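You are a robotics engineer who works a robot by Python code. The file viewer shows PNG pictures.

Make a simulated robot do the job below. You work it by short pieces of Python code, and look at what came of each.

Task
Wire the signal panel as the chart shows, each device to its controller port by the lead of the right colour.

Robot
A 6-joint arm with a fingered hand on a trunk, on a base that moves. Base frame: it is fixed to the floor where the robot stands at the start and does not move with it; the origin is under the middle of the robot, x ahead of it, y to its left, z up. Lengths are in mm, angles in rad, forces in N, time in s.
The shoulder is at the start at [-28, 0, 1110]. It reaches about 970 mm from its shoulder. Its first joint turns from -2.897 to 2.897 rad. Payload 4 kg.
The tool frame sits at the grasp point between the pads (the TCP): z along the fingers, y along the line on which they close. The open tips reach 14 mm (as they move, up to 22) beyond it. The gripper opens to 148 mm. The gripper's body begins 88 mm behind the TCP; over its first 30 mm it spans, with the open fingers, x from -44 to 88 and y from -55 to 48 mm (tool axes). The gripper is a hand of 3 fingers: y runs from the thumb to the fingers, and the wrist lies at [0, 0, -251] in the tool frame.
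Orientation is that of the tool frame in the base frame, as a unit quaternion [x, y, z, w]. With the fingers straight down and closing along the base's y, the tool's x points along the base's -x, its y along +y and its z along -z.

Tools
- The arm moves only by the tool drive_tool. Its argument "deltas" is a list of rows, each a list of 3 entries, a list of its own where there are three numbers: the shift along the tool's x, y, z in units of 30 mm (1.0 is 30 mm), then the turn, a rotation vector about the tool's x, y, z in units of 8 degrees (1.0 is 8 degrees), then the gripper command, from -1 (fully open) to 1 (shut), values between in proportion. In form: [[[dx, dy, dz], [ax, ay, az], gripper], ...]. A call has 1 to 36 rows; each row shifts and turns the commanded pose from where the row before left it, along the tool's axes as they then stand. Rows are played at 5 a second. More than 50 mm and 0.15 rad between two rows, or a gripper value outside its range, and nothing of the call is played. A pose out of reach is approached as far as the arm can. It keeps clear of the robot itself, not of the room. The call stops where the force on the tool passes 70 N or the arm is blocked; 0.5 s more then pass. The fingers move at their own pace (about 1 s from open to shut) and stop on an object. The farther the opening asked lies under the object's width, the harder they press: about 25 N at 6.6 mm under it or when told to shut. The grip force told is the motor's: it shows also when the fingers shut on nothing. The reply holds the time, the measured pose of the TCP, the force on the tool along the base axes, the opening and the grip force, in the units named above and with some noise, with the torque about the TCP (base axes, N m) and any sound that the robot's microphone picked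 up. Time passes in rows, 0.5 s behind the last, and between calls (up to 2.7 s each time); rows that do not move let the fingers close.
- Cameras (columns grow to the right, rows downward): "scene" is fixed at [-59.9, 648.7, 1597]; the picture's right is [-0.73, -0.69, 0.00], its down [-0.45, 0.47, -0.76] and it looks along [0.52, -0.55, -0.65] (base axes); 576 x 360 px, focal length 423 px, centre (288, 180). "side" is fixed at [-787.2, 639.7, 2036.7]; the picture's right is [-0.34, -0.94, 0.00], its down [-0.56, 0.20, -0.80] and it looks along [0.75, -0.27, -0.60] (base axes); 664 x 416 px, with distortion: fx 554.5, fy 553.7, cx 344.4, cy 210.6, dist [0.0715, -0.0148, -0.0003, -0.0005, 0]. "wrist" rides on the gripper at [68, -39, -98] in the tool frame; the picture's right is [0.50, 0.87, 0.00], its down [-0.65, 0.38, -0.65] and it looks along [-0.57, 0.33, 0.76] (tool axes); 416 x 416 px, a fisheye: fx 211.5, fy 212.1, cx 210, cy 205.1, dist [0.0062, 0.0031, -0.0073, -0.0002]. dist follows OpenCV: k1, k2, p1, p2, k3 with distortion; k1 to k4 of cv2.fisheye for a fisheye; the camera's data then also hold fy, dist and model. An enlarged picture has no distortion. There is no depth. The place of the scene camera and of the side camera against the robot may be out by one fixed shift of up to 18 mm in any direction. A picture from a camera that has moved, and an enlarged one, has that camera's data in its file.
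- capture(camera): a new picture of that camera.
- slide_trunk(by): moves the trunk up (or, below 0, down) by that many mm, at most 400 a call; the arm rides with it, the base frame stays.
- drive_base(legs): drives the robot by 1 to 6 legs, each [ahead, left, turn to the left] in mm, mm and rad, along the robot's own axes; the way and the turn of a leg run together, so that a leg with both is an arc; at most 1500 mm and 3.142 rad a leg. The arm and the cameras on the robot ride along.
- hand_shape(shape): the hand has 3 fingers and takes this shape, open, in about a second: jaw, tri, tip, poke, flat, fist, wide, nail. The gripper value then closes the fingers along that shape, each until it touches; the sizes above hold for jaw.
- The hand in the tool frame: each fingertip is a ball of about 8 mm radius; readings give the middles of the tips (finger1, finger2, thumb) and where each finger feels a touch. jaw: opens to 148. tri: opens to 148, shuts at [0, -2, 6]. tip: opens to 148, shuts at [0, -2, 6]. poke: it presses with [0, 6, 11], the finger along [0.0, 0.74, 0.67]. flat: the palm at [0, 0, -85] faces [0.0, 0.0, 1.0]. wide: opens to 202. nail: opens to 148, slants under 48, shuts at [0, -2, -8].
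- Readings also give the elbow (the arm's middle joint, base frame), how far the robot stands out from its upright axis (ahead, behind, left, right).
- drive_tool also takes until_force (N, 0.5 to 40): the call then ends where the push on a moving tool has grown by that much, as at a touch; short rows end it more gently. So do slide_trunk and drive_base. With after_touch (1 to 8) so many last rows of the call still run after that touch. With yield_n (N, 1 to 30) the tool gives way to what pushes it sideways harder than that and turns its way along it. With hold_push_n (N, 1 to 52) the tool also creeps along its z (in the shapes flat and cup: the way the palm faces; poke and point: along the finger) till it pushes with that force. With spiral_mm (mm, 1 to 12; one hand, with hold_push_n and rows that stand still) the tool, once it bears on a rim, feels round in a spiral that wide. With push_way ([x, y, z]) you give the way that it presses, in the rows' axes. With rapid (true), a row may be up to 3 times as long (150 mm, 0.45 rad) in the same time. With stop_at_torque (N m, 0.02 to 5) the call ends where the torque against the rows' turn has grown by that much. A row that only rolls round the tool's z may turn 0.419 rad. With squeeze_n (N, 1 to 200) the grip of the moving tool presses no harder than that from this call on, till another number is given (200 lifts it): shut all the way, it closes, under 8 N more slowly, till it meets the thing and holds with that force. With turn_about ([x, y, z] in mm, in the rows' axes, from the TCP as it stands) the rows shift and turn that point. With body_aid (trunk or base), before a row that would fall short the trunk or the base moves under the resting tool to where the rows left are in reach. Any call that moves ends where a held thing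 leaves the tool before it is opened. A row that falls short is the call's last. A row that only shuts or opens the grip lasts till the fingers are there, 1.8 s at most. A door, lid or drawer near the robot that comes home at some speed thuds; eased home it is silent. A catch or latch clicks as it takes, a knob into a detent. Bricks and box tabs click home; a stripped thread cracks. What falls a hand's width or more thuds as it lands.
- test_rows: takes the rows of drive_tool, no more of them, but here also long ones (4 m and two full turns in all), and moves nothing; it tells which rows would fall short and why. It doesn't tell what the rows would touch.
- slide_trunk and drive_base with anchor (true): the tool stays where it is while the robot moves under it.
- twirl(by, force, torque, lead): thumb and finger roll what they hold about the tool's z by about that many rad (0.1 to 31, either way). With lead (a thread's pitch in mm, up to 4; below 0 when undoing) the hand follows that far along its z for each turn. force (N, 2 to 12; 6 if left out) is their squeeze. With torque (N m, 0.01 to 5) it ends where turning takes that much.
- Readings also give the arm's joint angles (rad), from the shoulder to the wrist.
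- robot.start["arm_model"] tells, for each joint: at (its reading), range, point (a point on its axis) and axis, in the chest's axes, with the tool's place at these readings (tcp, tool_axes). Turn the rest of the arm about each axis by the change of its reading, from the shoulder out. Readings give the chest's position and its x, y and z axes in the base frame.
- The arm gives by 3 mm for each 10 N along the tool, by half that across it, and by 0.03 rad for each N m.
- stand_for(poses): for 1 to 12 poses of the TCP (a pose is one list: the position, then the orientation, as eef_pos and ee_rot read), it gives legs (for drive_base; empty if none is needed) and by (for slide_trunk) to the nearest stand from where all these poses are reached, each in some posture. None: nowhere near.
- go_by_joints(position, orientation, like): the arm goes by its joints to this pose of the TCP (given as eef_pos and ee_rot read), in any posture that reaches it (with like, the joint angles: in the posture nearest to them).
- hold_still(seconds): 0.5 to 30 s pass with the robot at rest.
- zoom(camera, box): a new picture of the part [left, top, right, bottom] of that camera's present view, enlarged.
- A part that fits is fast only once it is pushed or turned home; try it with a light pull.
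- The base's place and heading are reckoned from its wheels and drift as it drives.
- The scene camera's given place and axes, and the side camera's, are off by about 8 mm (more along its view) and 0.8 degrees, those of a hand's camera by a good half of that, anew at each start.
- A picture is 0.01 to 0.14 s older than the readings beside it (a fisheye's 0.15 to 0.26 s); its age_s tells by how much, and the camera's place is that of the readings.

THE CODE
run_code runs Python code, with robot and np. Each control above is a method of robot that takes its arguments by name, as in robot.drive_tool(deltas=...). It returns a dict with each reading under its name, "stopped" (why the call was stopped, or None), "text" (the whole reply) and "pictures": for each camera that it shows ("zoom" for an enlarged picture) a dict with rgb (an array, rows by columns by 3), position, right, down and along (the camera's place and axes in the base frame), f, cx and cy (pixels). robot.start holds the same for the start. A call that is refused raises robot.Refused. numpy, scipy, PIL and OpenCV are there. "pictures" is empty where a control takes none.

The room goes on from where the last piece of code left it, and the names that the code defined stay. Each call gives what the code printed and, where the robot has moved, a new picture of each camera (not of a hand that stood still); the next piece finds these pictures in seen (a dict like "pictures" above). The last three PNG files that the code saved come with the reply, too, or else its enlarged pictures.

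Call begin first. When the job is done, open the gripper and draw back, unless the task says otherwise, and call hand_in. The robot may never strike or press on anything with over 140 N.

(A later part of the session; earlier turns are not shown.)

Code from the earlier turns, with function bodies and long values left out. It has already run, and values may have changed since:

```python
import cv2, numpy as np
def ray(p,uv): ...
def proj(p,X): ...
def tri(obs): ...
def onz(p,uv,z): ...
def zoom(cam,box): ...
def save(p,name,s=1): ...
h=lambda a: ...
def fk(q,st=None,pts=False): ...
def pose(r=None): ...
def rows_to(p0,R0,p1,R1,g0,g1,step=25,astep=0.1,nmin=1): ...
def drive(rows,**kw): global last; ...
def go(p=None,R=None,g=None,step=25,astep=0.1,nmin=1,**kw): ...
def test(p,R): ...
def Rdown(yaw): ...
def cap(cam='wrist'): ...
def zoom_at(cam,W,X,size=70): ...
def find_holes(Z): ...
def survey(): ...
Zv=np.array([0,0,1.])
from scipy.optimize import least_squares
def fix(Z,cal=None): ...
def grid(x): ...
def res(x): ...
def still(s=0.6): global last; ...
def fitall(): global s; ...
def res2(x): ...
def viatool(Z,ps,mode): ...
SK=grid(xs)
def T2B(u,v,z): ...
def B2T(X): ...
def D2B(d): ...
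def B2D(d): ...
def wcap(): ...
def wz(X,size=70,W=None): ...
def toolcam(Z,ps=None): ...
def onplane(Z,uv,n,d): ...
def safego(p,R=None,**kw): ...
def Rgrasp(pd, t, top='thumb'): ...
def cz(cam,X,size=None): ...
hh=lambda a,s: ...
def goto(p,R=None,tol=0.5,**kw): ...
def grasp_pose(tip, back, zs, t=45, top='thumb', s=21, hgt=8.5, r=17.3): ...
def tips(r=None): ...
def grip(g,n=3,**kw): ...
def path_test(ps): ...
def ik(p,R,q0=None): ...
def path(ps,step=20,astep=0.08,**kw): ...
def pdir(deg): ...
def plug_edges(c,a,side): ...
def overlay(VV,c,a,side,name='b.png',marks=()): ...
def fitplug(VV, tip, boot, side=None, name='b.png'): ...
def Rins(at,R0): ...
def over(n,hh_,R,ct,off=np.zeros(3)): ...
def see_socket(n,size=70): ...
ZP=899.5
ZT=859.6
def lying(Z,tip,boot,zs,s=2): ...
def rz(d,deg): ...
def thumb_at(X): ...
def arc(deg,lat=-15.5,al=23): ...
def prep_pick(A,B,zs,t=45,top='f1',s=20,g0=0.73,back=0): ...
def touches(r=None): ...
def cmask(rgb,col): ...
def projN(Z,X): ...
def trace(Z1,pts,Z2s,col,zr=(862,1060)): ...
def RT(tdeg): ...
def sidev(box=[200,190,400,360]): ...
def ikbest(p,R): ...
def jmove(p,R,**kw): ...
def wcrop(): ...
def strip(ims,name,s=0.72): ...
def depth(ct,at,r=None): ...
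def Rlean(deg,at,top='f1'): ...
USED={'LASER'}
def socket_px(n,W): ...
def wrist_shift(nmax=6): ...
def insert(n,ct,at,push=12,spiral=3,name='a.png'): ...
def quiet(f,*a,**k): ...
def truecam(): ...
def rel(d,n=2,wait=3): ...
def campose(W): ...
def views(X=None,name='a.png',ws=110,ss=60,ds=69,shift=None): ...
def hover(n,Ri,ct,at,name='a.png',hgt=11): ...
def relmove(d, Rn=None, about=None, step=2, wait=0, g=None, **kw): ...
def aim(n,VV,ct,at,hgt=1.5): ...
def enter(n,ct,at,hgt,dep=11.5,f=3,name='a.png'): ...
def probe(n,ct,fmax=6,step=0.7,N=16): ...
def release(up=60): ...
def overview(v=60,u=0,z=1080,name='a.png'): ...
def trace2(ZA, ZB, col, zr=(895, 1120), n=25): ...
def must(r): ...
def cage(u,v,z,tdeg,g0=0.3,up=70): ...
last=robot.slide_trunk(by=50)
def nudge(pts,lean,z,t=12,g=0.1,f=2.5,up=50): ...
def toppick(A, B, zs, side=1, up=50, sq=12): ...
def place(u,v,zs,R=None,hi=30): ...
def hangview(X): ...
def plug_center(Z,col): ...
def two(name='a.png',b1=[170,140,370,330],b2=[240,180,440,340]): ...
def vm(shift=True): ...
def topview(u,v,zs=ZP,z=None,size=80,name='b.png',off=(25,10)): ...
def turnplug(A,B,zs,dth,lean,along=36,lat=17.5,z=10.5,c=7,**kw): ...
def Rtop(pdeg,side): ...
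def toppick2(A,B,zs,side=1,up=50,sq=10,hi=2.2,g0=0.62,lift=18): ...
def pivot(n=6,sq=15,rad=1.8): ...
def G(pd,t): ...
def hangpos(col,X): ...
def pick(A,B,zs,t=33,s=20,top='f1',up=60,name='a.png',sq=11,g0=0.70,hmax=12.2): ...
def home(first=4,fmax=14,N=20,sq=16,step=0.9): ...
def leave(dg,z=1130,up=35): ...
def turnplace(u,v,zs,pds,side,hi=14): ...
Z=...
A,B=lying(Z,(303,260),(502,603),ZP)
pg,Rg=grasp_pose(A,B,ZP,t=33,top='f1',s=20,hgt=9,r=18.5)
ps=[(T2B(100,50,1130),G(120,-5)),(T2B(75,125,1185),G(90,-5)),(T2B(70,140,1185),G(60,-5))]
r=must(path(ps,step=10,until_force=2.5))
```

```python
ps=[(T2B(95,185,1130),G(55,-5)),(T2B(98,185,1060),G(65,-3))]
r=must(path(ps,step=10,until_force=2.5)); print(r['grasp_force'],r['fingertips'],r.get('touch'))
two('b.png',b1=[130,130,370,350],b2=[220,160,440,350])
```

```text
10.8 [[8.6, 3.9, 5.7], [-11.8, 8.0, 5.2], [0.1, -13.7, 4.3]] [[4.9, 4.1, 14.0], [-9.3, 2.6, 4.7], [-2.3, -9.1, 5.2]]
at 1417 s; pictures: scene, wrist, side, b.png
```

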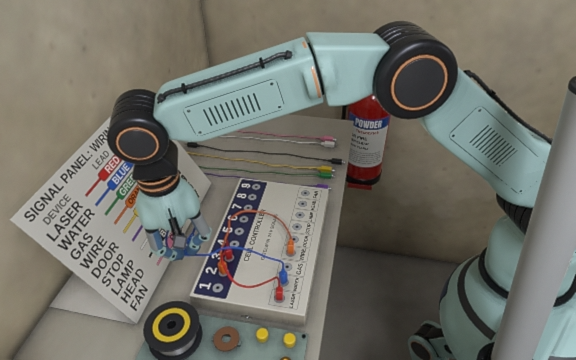

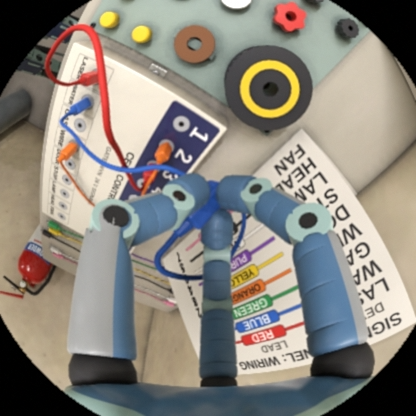

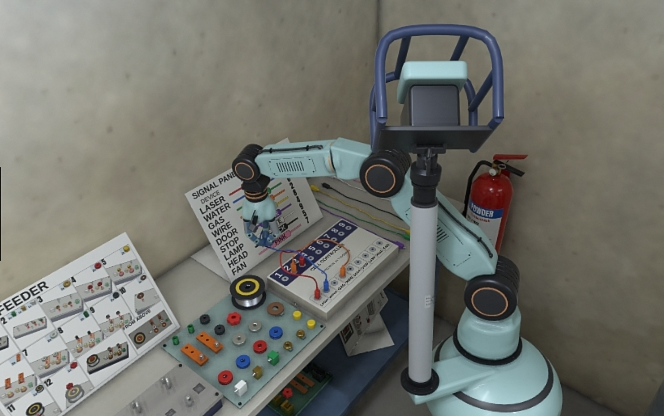

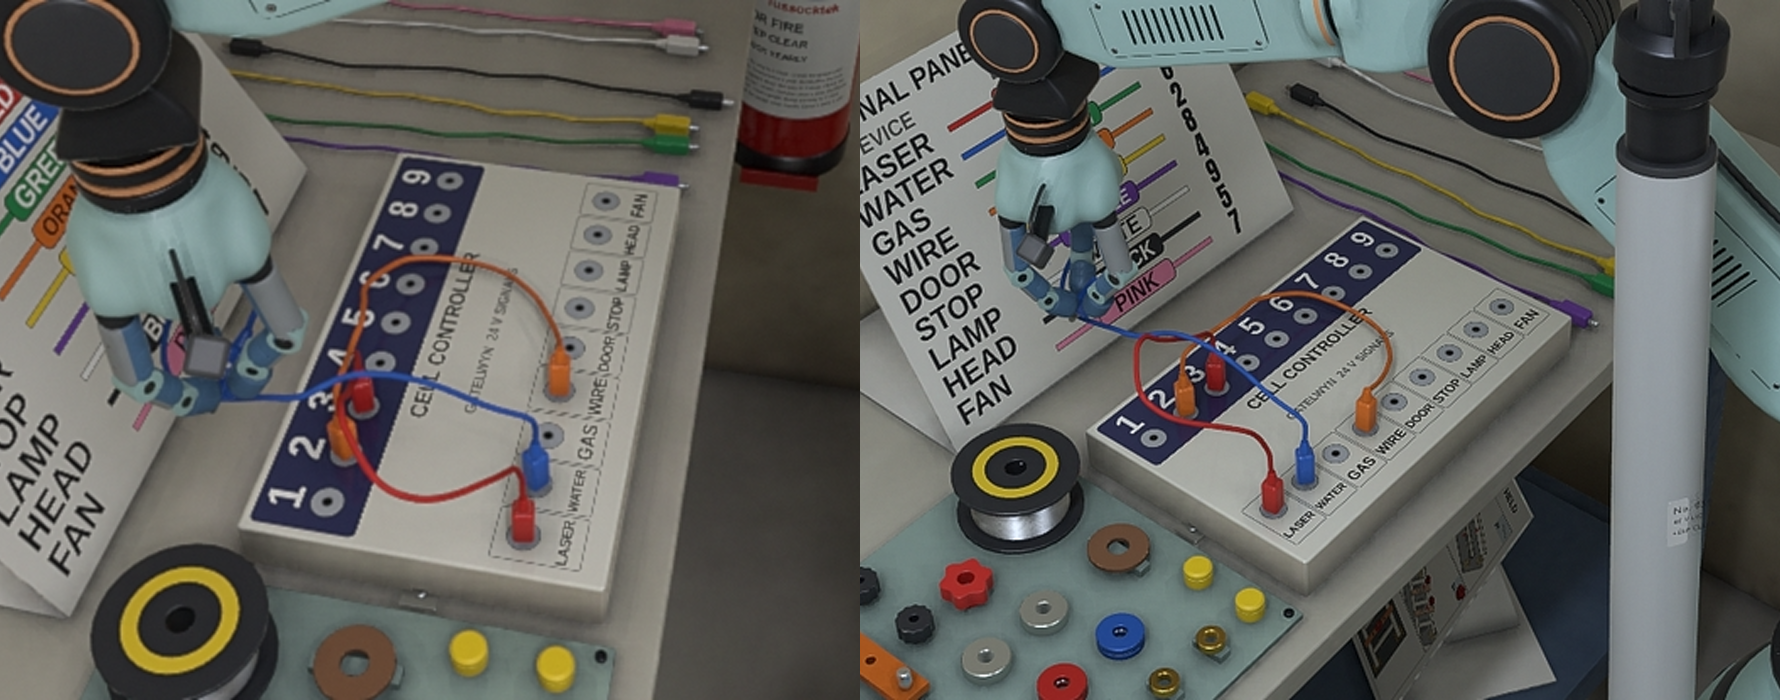

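```python
c0,a0=np.array([3,2,29.]),np.array([0.50,0.27,0.82]); a0/=np.linalg.norm(a0)
q=np.array(last['joint angles']); print(q)
for p_,R_ in [(T2B(80,170,1120),G(130,0)),(T2B(60,150,1120),G(190,0)),(T2B(30,130,1100),G(222,0)),(T2B(20,125,985),G(222,0)),(over('1',40,Rlean(222,a0),c0),Rlean(222,a0)),(over('1',-10,Rlean(222,a0),c0),Rlean(222,a0)),(over('1',-10,Rlean(215,a0),c0),Rlean(215,a0))]:
    q,e=ik(p_,R_,q); print(q,e)
```

```text
[-0.89  0.65  0.    1.09 -0.15  1.35  0.27]
[-0.87  0.52  0.    1.14 -0.11  1.39 -0.9 ] 0.0
[-0.85  0.44  0.    1.27 -0.11  1.34 -1.97] 0.0
[-0.82  0.35  0.    1.46 -0.11  1.23 -2.54] 0.0
[-0.79  0.44  0.    1.67 -0.13  0.93 -2.53] 0.0
[-0.72  0.35  0.    1.96  0.4   0.3  -3.  ] 31.3
[-0.73  0.45  0.    1.97  0.39  0.21 -3.  ] 38.4
[-0.74  0.44  0.    2.    0.49  0.14 -3.  ] 28.9
at 1417 s; pictures: none, as the robot has not moved
```

```python
ps=[(T2B(98,190,1010),G(85,0)),(T2B(92,185,965),G(100,0)),(T2B(80,152,958),G(102,0))]
r=must(path(ps,step=7,until_force=2.5)); print(r['grasp_force'],r['fingertips'],r.get('touch'))
two('b.png',b1=[130,150,370,350],b2=[220,180,420,350])
```

```text
10.7 [[7.1, 3.5, 6.7], [-10.5, 9.7, 4.2], [0.1, -13.7, 4.3]] [[4.7, 5.1, 15.3], [-8.9, 5.1, 5.3], [-1.6, -8.0, 4.6]]
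at 1422 s; pictures: scene, wrist, side, b.png
```

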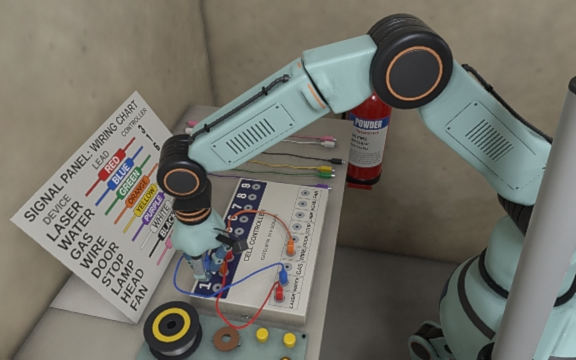

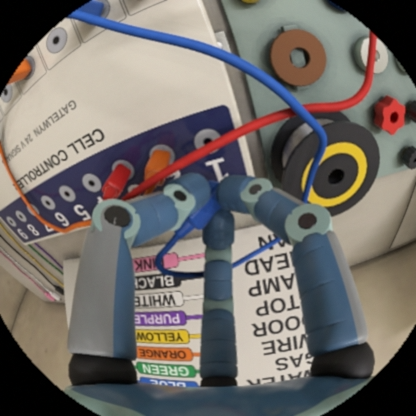

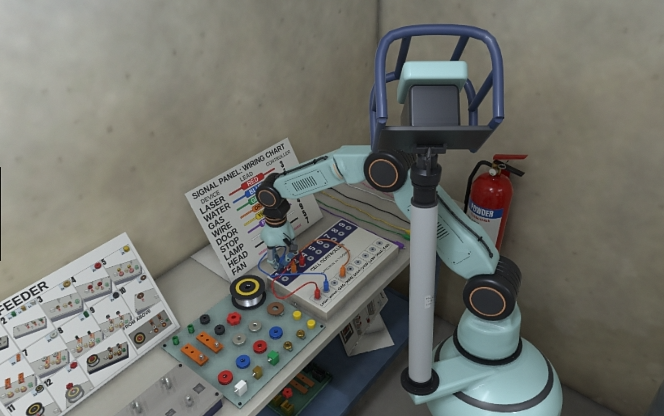

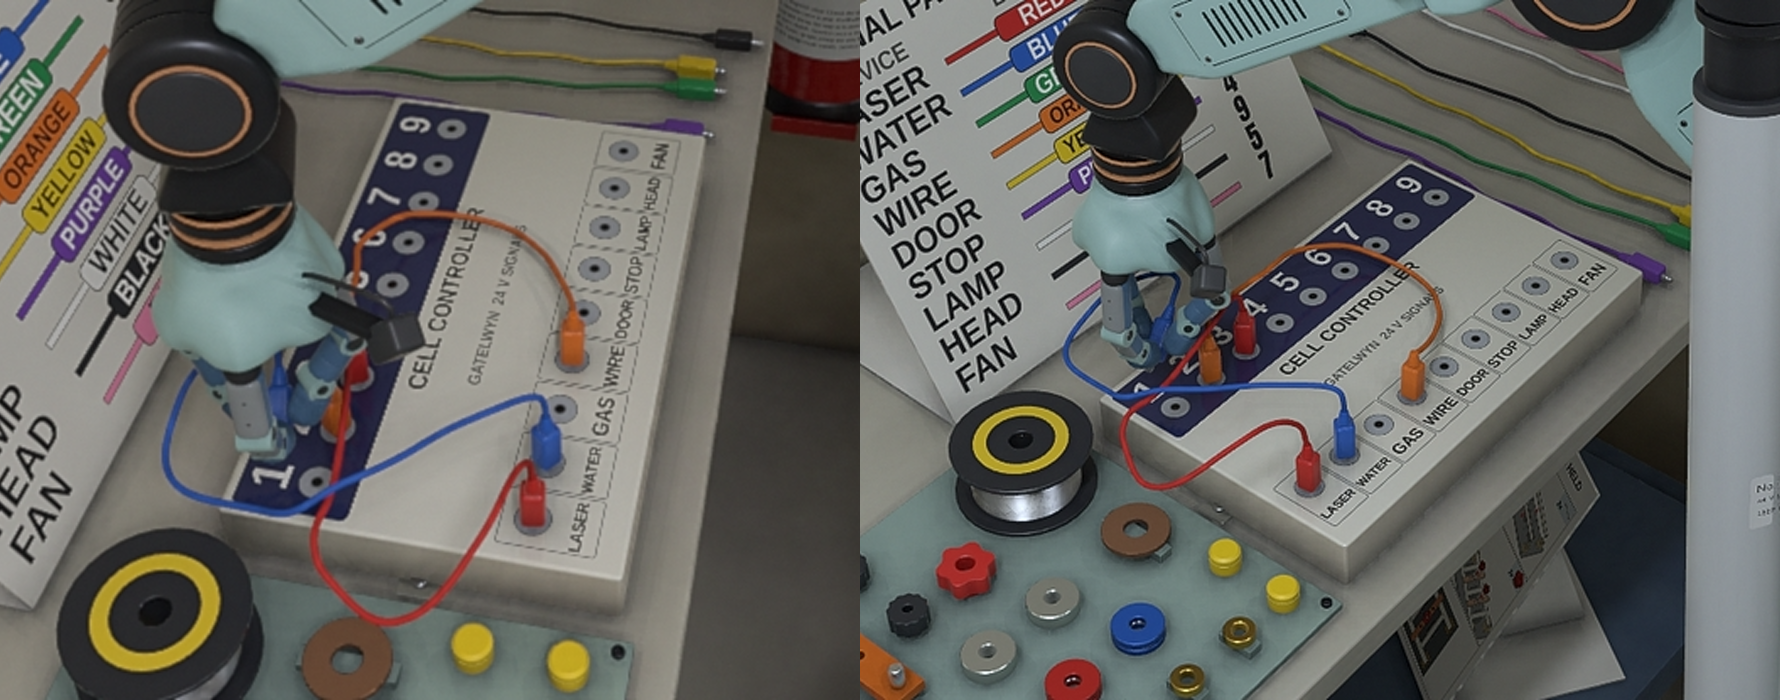

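```python
pivot(7,14,rad=2.8)
VV=vm()
```

```text
1.0 w 10.5 F 14.4 tips [[7.0, 4.0, 6.7], [-11.4, 8.5, 4.8], [0.6, -13.2, 6.0]] touch [[3.6, 7.0, 13.9], [-7.7, 3.7, 5.4], [-2.0, -7.8, 4.6]] wf [0.02, 0.04, -0.5]
1.0 w 10.4 F 12.3 tips [[2.7, 1.5, 1.4], [-11.2, 9.2, 4.4], [0.2, -12.9, 5.0]] touch [[-0.9, 4.1, 11.2], [-9.1, 4.2, 4.8], [-1.8, -8.0, 5.7]] wf [0.03, 0.04, -0.21]
1.0 w 11.0 F 12.0 tips [[2.4, 0.6, 1.6], [-11.2, 8.9, 5.3], [0.7, -13.2, 5.0]] touch [[-2.2, 2.8, 9.7], [-9.5, 4.0, 5.1], [-1.7, -8.7, 4.1]] wf [-0.04, -0.07, -0.01]
wrist shift [-0.11  1.4  -0.87] ['4', '5', '6'] res 0.06
marks [[[326, 194], [124, 508]], [[923, 437], [888, 23]], [[1497, 401], [1556, 128]]]
at 1431 s; pictures: scene, wrist, side, b.png, a.png
```

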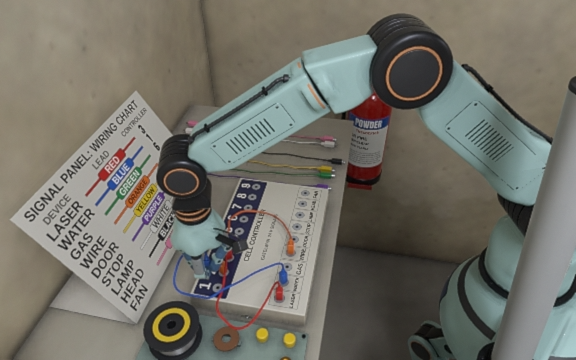

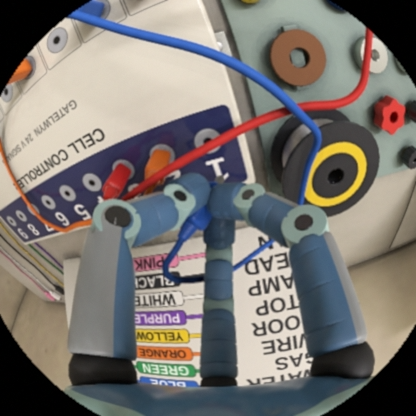

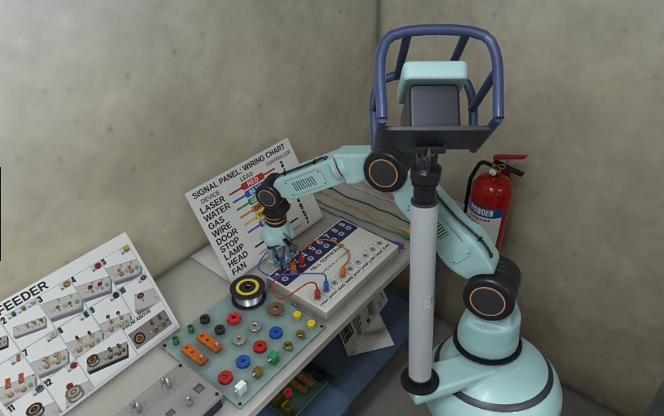

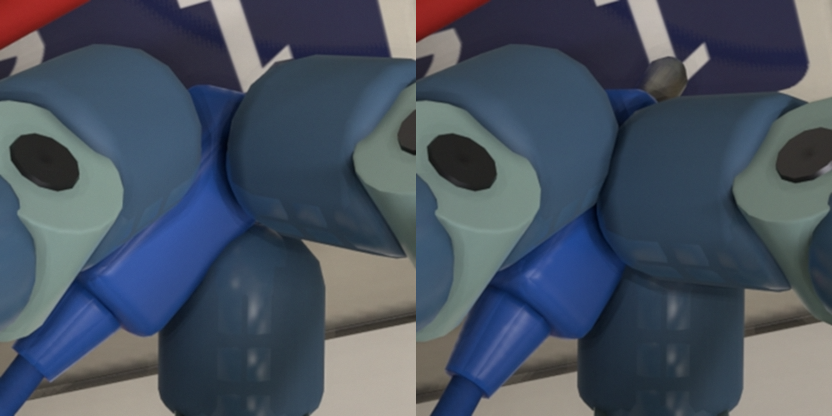

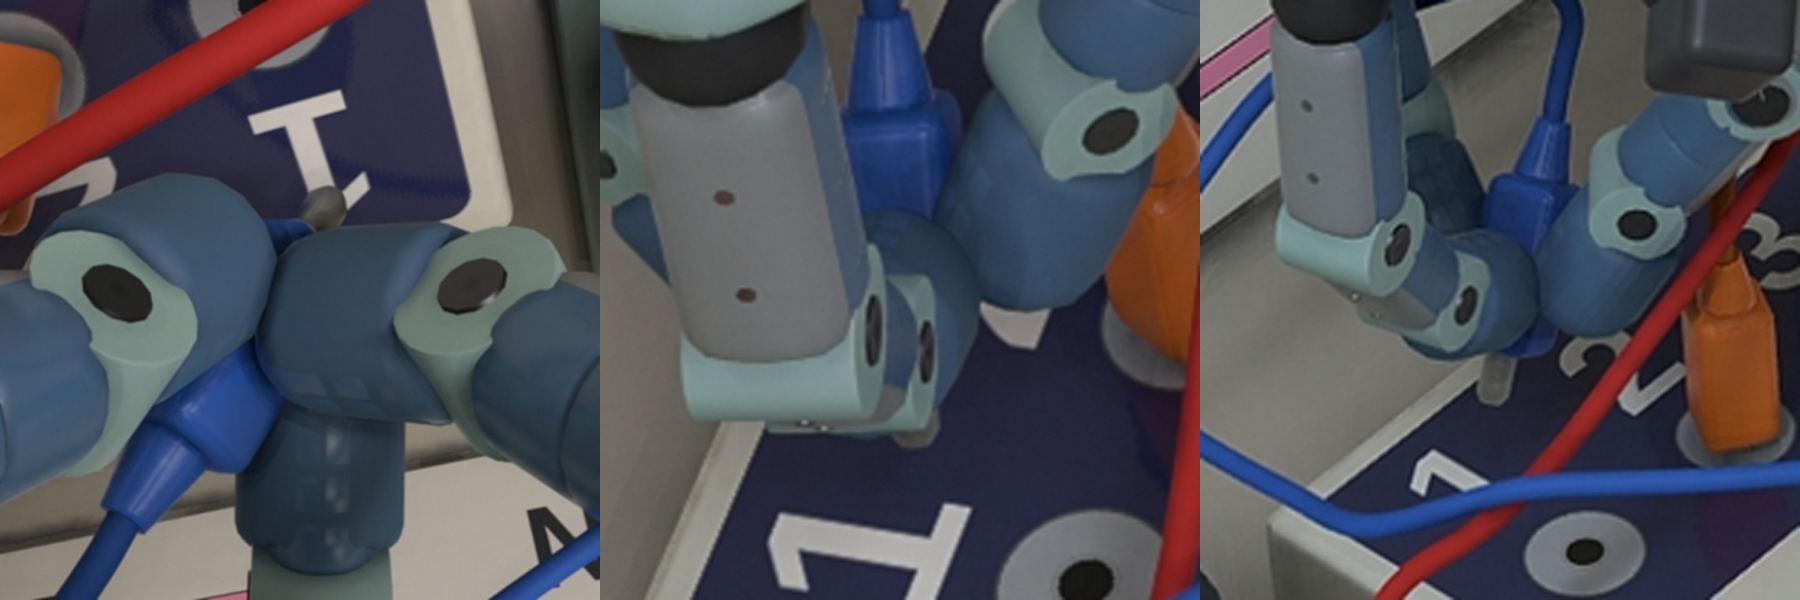

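```python
ct,at=fitplug(VV,[(326,205),(916,424),(1493,391)],[(126,514),(883,22),(1551,124)],name=None)
depth(ct,at)
Ri=Rlean(102,at)
r=must(path([(over('1',28,Ri,ct,D2B([12,0,0])),Ri),(over('1',20,Ri,ct),Ri)],step=5,astep=0.1,until_force=3))
VV=hover('1',Ri,ct,at)
```

```text
tip(tool) [ 2.82  2.62 28.44] axis(tool) [0.5  0.26 0.82] alpha 34.4 | tip(table) [ 78.37 156.44 929.48] axis [-0.14  0.55 -0.82] res 0.62
contacts (along from front face, above axis): [(10.4, 7.1), (17.6, 5.1), (17.8, 5.7)]
wrist shift [-0.4  -0.46  0.55] ['4'] res 0.0
grip 14.1 [[-3.7, 1.5, 9.3], [-8.3, 4.5, 4.1], [-2.4, -8.2, 4.7]] tip-socket [-1.14 -1.35 12.28] axis [-0.  0. -1.]
marks [[[322, 214], [143, 496]], [[916, 338], [864, 82]], [[1525, 347], [1507, 140]]]
at 1435 s; pictures: scene, wrist, side, a.png
```

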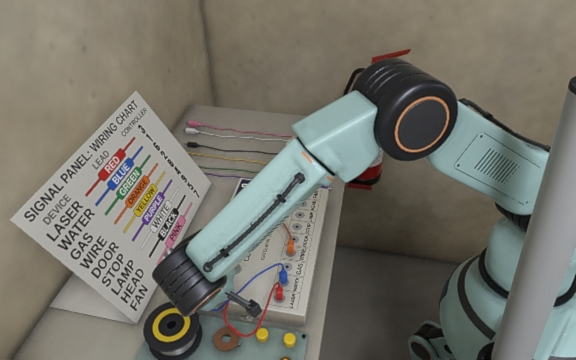

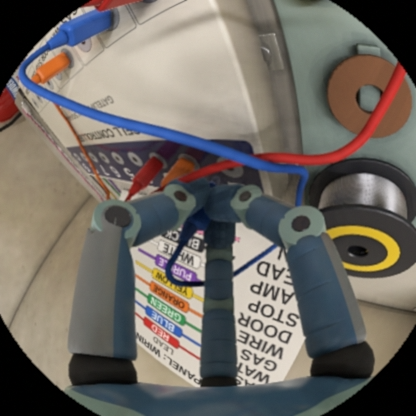

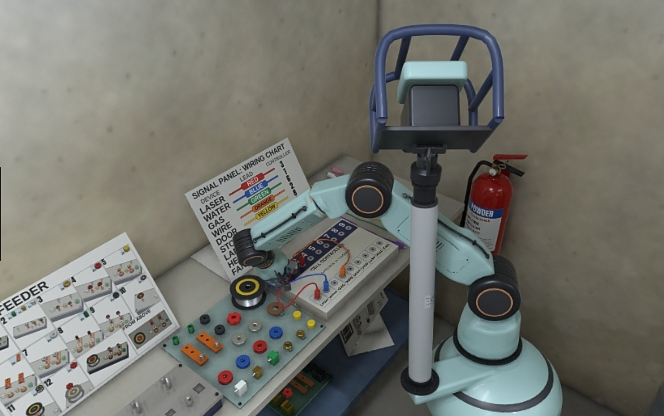

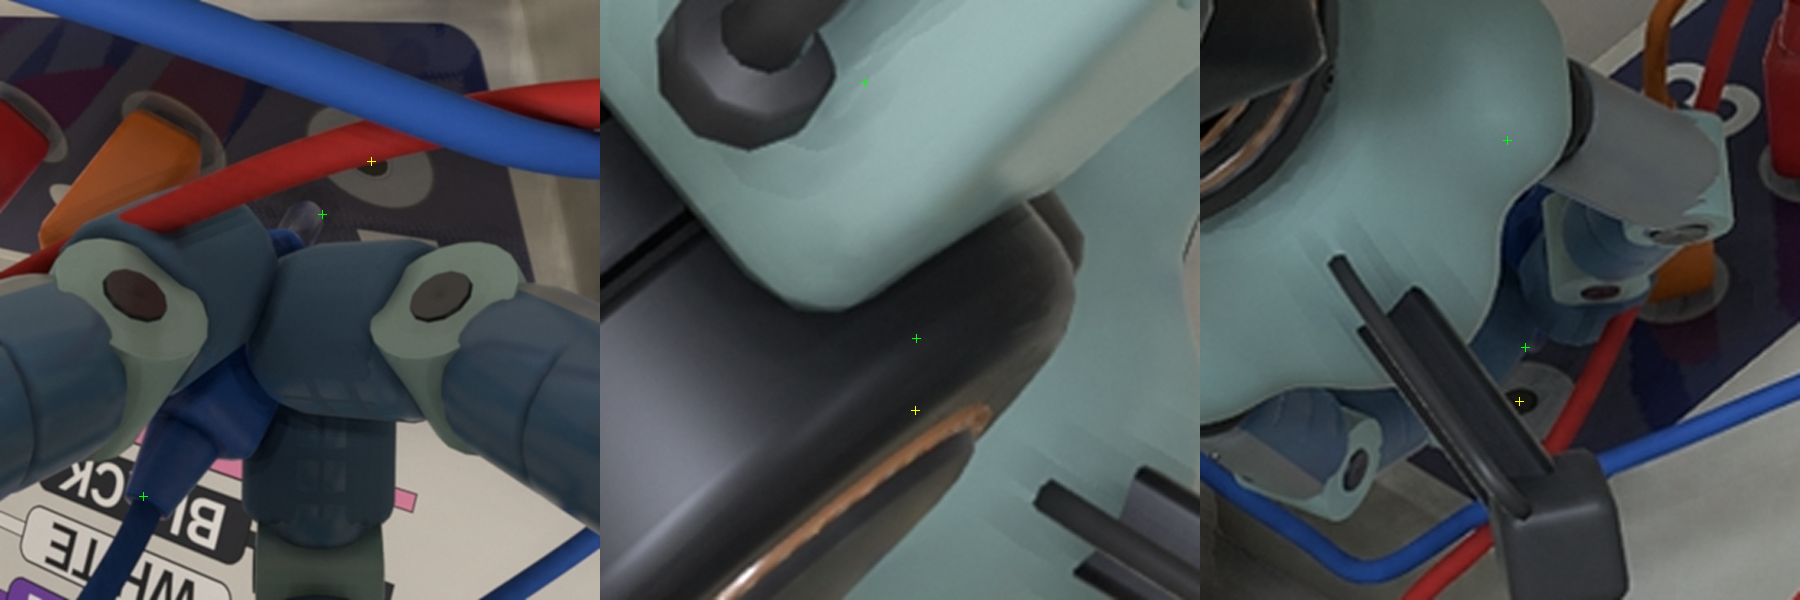

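```python
def refit(VV,tip,boot,ct0,at0,w=1.0):
    p,R=VV[0]['ps']; lat=np.array([0.5,-0.866,0]); l0=(ct0-25*at0)@lat
    def rs(x):
        c=x[:3];a=x[3:]/np.linalg.norm(x[3:]); out=[(np.linalg.norm(x[3:])-1)*10,w*((c-25*a)@lat-l0)]
        for pts,X in ((tip,p+R@c),(boot,p+R@(c-47.5*a))):
            for q in pts:
                i=int(q[0]//600); Z=VV[i]; d=np.linalg.norm(X-Z['position'])
                out+=list((proj(Z,X)-[q[0]-600*i,q[1]])*d/Z['f']*(2 if i==0 else 1))
        return np.array(out)
    s_=least_squares(rs,np.r_[ct0,at0]); c=s_.x[:3];a=s_.x[3:]/np.linalg.norm(s_.x[3:])
    print('tip(tool)',c,'axis',a,'alpha',round(np.rad2deg(np.arccos(a[2])),1),'| tip(table)',B2T(p+R@c),'axis',B2D(R@a),'res',np.abs(s_.fun).max().round(2))
    return c,a
ct,at=refit(VV,[(305,219)],[(148,503)],ct,at); depth(ct,at)
quiet(grip,1.0,1,squeeze_n=11)
p,R=VV[0]['ps']; dR=Rins(at,R)@R.T; d=SK['1']+Zv*(2.5+2)-(p+R@ct)
relmove(d*[1,1,0.4],dR,ct,step=3); relmove(d*[0,0,0.6],step=3,wait=2)
VV=vm(); save(wcrop(),'b.png',2)
p,R=VV[0]['ps']; print('tip-socket',B2D(p+R@ct-SK['1']),'socket px',proj(VV[0],SK['1']))
```

```text
tip(tool) [ 0.39  1.26 29.33] axis [0.43 0.22 0.87] alpha 29.1 | tip(table) [ 62.33 148.86 912.5 ] axis [ 0.02 -0.09 -1.  ] res 0.0
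contacts (along from front face, above axis): [(11.7, 6.8), (17.6, 7.2), (17.3, 5.6)]
wrist shift [-0.5   1.    0.22] ['1', '4', '5'] res 0.05
marks [[[306, 210], [133, 523]], [[917, 329], [867, 76]], [[1528, 344], [1510, 138]]]
tip-socket [0.24 0.48 5.76] socket px [319.3  177.46]
at 1437 s; pictures: scene, wrist, side, a.png, b.png
```

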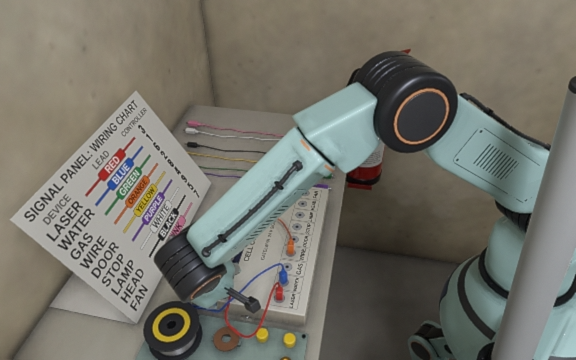

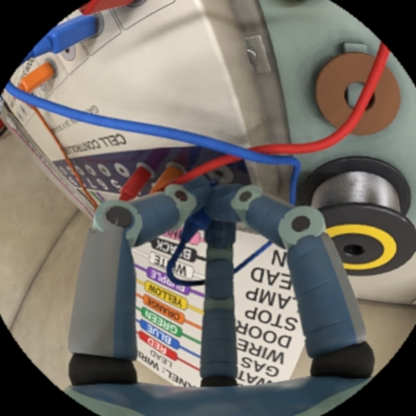

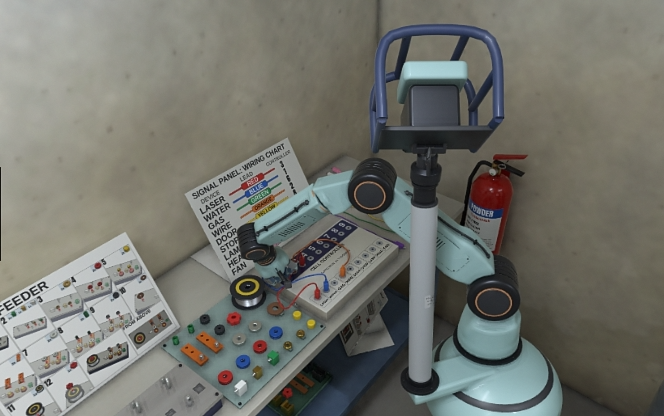

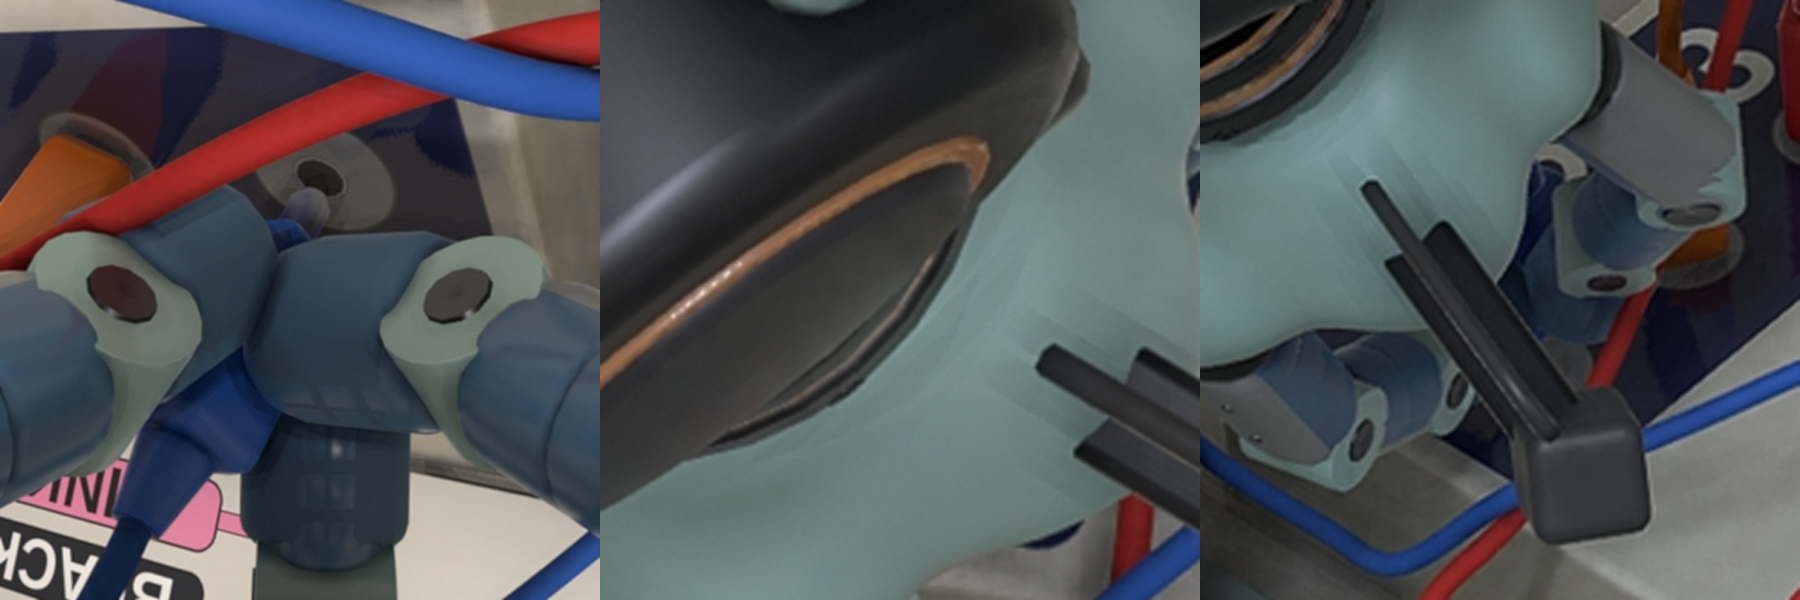

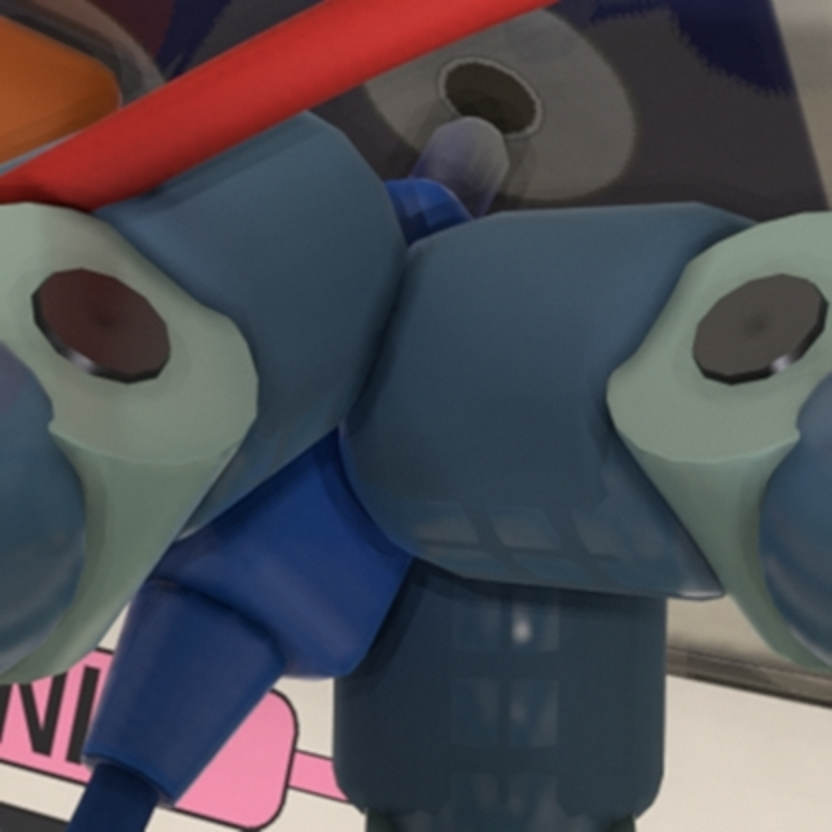

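```python
ct,at=refit(VV,[(309,207)],[(141,522)],ct,at)
p,R=VV[0]['ps']; e=p+R@ct-SK['1']; print(B2D(e)); relmove(-e*[1,1,0],wait=1)
VV=enter('1',ct,at,e[2]-2.5)
```

```text
tip(tool) [ 0.96  1.4  29.4 ] axis [0.43 0.21 0.88] alpha 28.6 | tip(table) [ 62.86 153.84 904.8 ] axis [-0.   -0.01 -1.  ] res 0.0
[-0.    0.9   5.42]
STOPPED: stopped in row 12: the force on the tool changed by as much as was asked; the commanded pose now lies on the row's line, as far along as the tool got
wrist shift [ 0.67  0.38 -0.11] ['4'] res 0.0
tip-socket [ 0.4  -0.54 -1.77] force [ 0.21 -0.31  0.22] None None 11.1 [[-4.0, 2.4, 8.6], [-7.9, 4.9, 5.8], [-1.6, -8.0, 6.2]]
at 1441 s; pictures: scene, wrist, side, a.png
```

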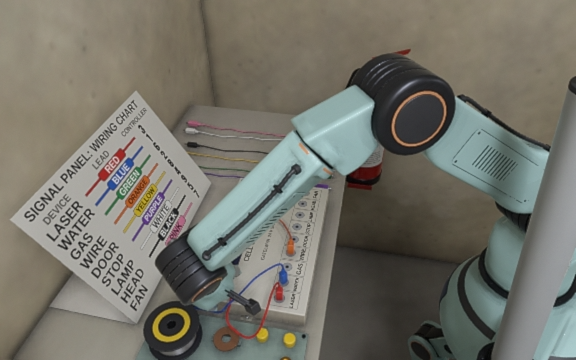

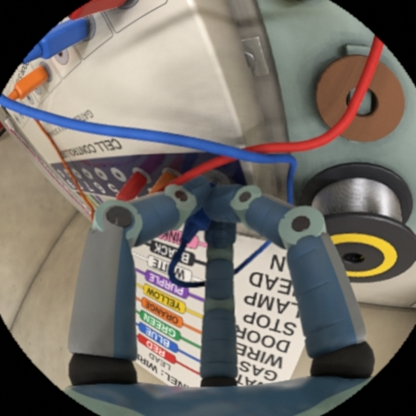

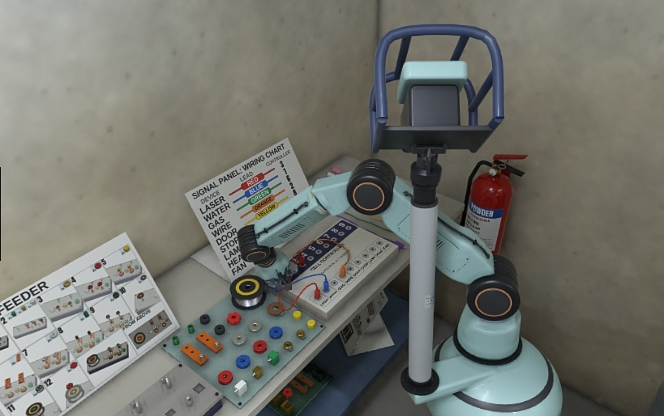

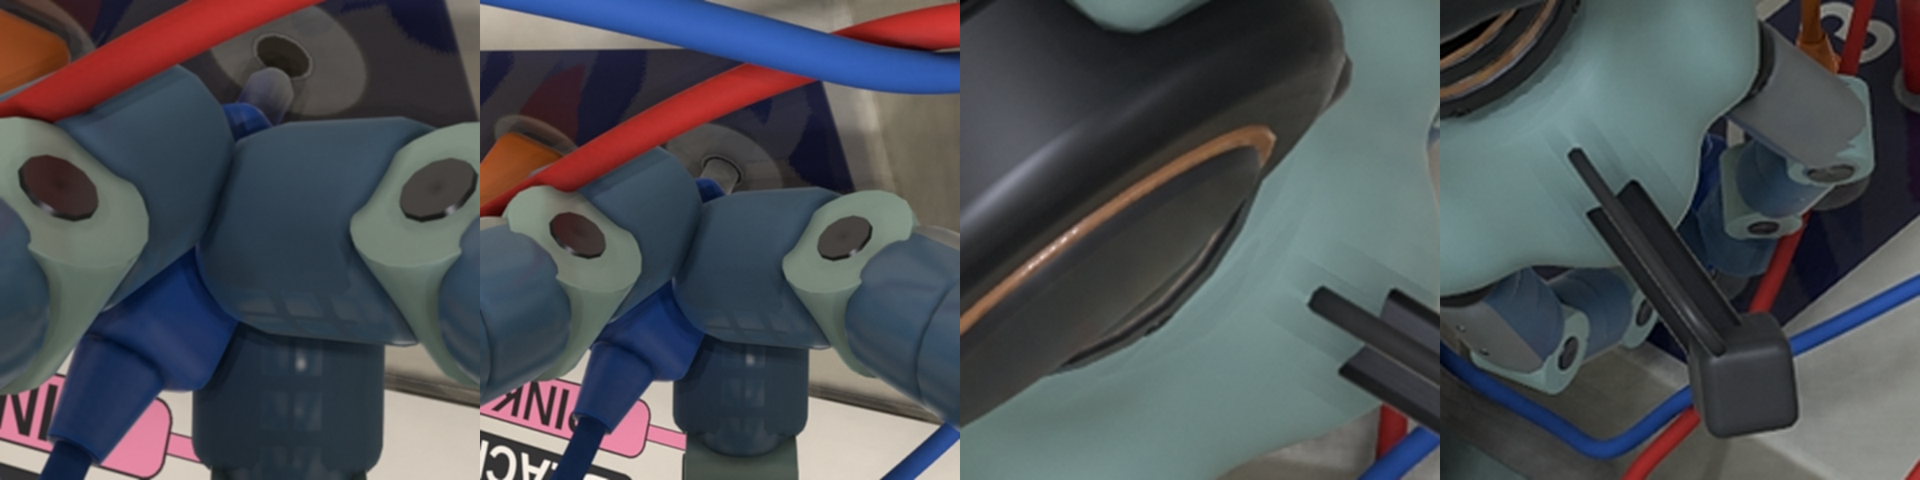

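```python
r=relmove(-Zv*2,step=1.0,squeeze_n=12)
hd=home(first=3,sq=15)
```

```text
first -1.2 [0.1  2.09 6.21] None 15.2 [[-5.0, 2.0, 7.8], [-8.6, 5.2, 4.6], [-2.3, -8.7, 5.7]]
0 -1.6 [0.24 1.36 7.46] None 14.5 [[-4.5, 1.4, 8.3], [-7.5, 4.6, 5.7], [-1.6, -8.1, 6.0]]
1 -2.5 [-0.35  2.03  8.4 ] None 14.7 [[-5.0, 1.8, 8.2], [-8.1, 5.4, 4.3], [-2.2, -7.9, 5.6]]
2 -2.9 [-0.06  1.94  8.95] None 14.4 [[-5.1, 1.2, 6.4], [-8.5, 5.2, 5.5], [-1.6, -8.3, 5.7]]
3 -3.0 [-0.37  2.61  9.9 ] None 14.6 [[-5.0, 2.4, 7.9], [-8.2, 4.3, 4.9], [-1.7, -7.9, 6.4]]
4 -3.8 [-0.77  1.6  10.9 ] None 15.3 [[-4.9, 1.1, 7.0], [-8.4, 5.4, 5.7], [-1.8, -8.5, 6.2]]
5 -4.0 [-0.69  2.85 12.54] None 15.4 [[-4.7, 1.5, 6.8], [-8.2, 4.6, 4.1], [-2.5, -9.1, 5.8]]
6 -5.0 [-1.06  3.14 13.95] None 14.6 [[-5.7, 1.2, 6.7], [-8.4, 5.3, 5.3], [-1.8, -7.9, 5.7]]
7 -7.2 [-1.28  2.1  10.  ] snap 14.6 [[-5.7, 1.3, 6.6], [-8.7, 4.8, 5.8], [-2.4, -8.1, 6.2]]
at 1448 s; pictures: scene, wrist, side, a.png
```

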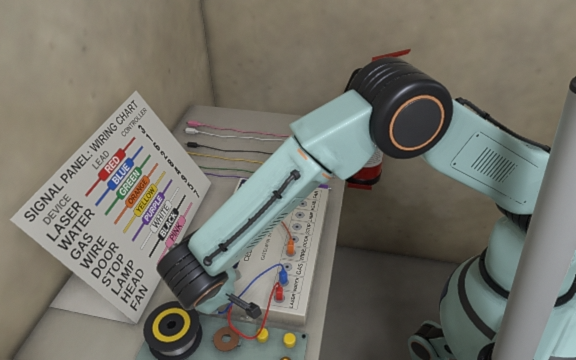

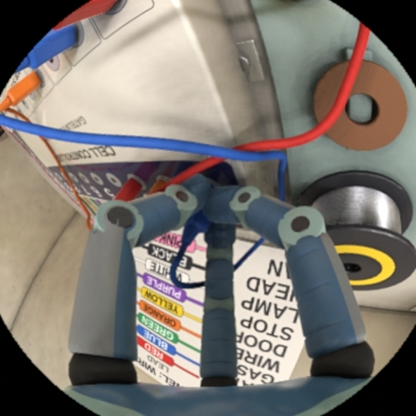

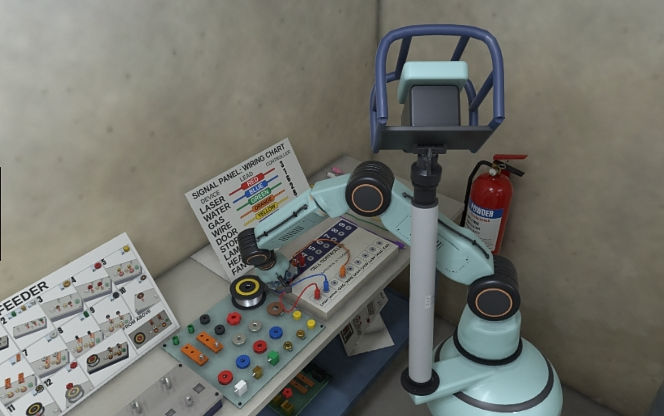

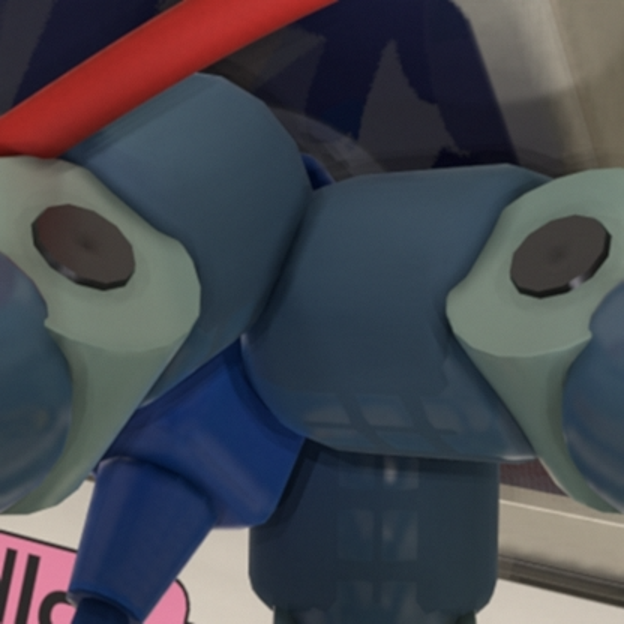

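```python
USED.add('1')
r=leave(102,up=45)
if not r['stopped']: OZ,OD=overview(v=20,u=0,z=1130)
```

```text
eased [-1.3, 0.91, 3.77] None
0.0 [[14.1, 8.4, 3.9], [-15.9, 9.4, 5.8], [0.2, -18.3, 6.2]] [[18.0, 9.6, 10.7], None, None] [0.58, -0.46, 4.08] None
[[24.1, 7.4, 15.9], None, None] None
None None
None None
at 1469 s; pictures: scene, wrist, side, a.png
```

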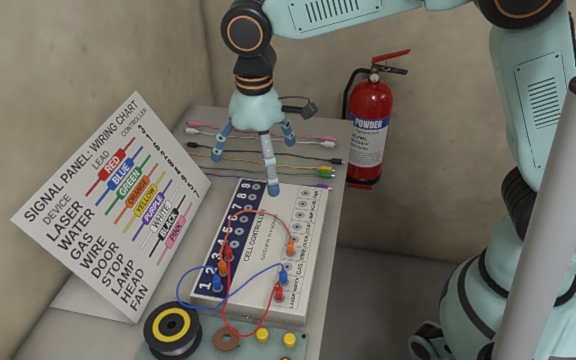

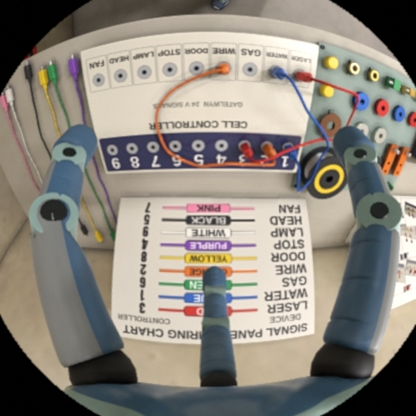

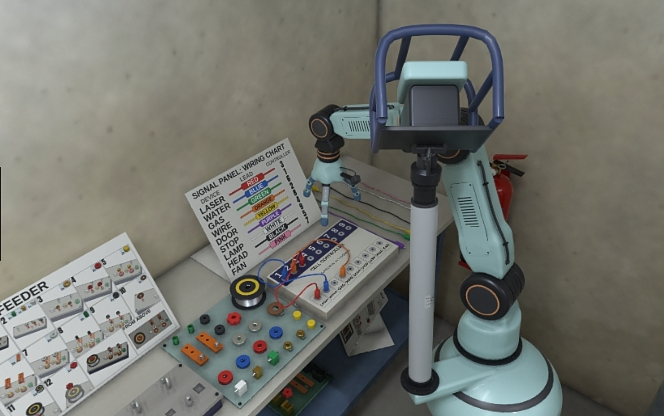

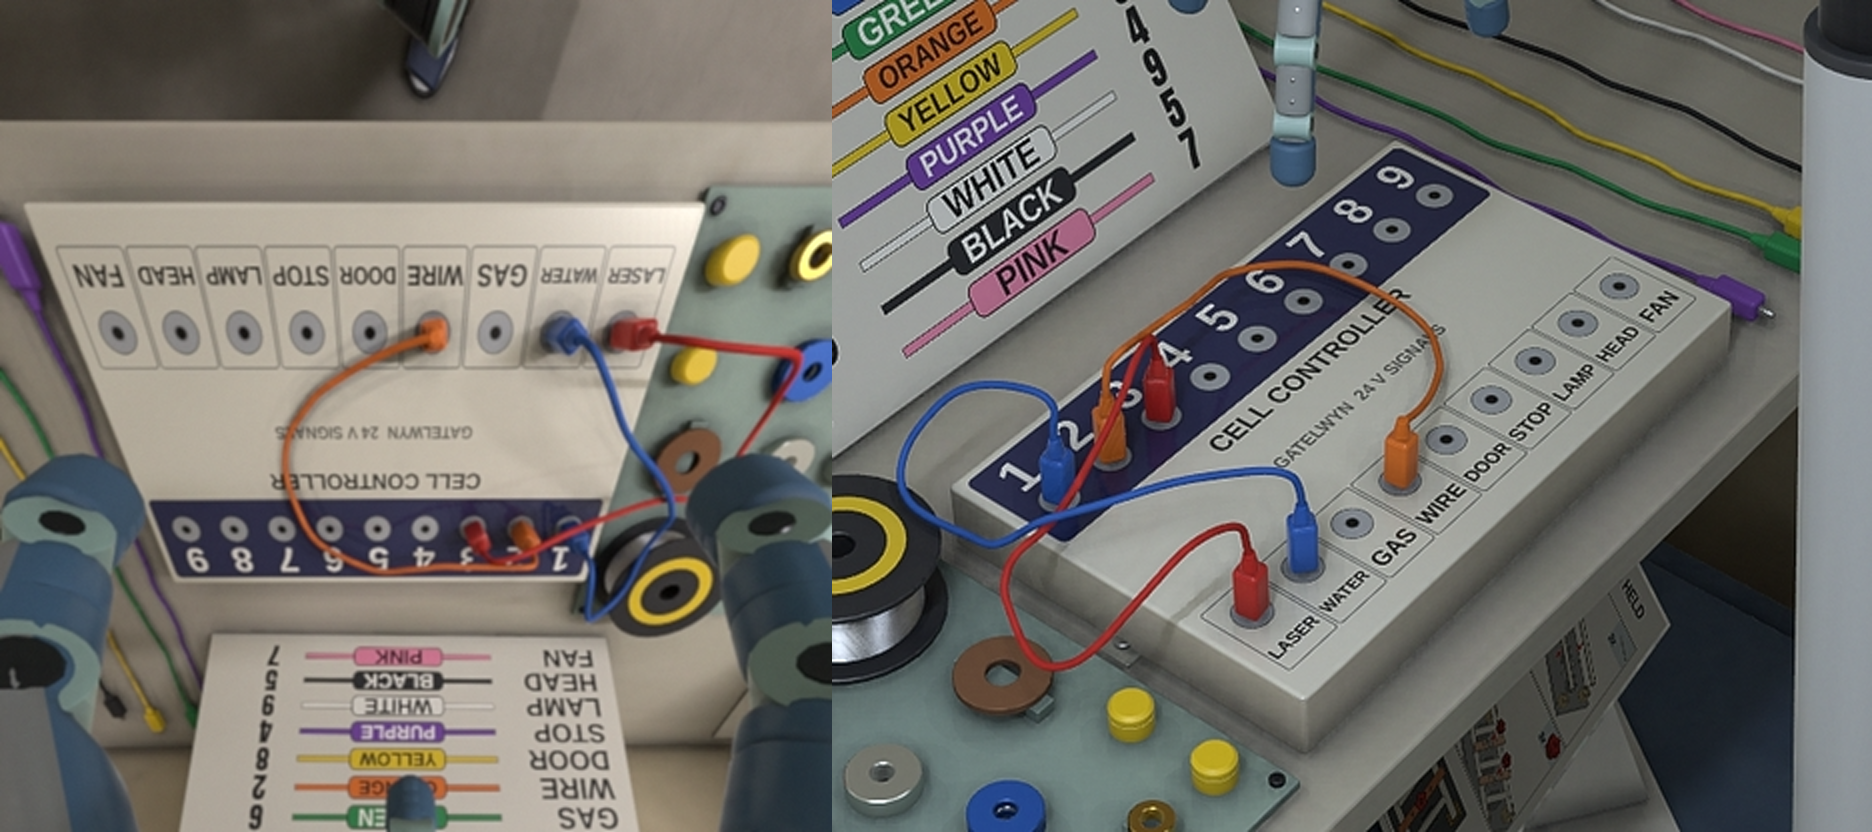

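```python
Z=topview(-95,-272,ZT,size=150,off=(30,0))
print(last['joint angles'])
```

```text
[0.035, 0.386, 0.0, 1.672, 0.005, 0.934, -1.656]
at 1474 s; pictures: scene, wrist, side, b.png
```

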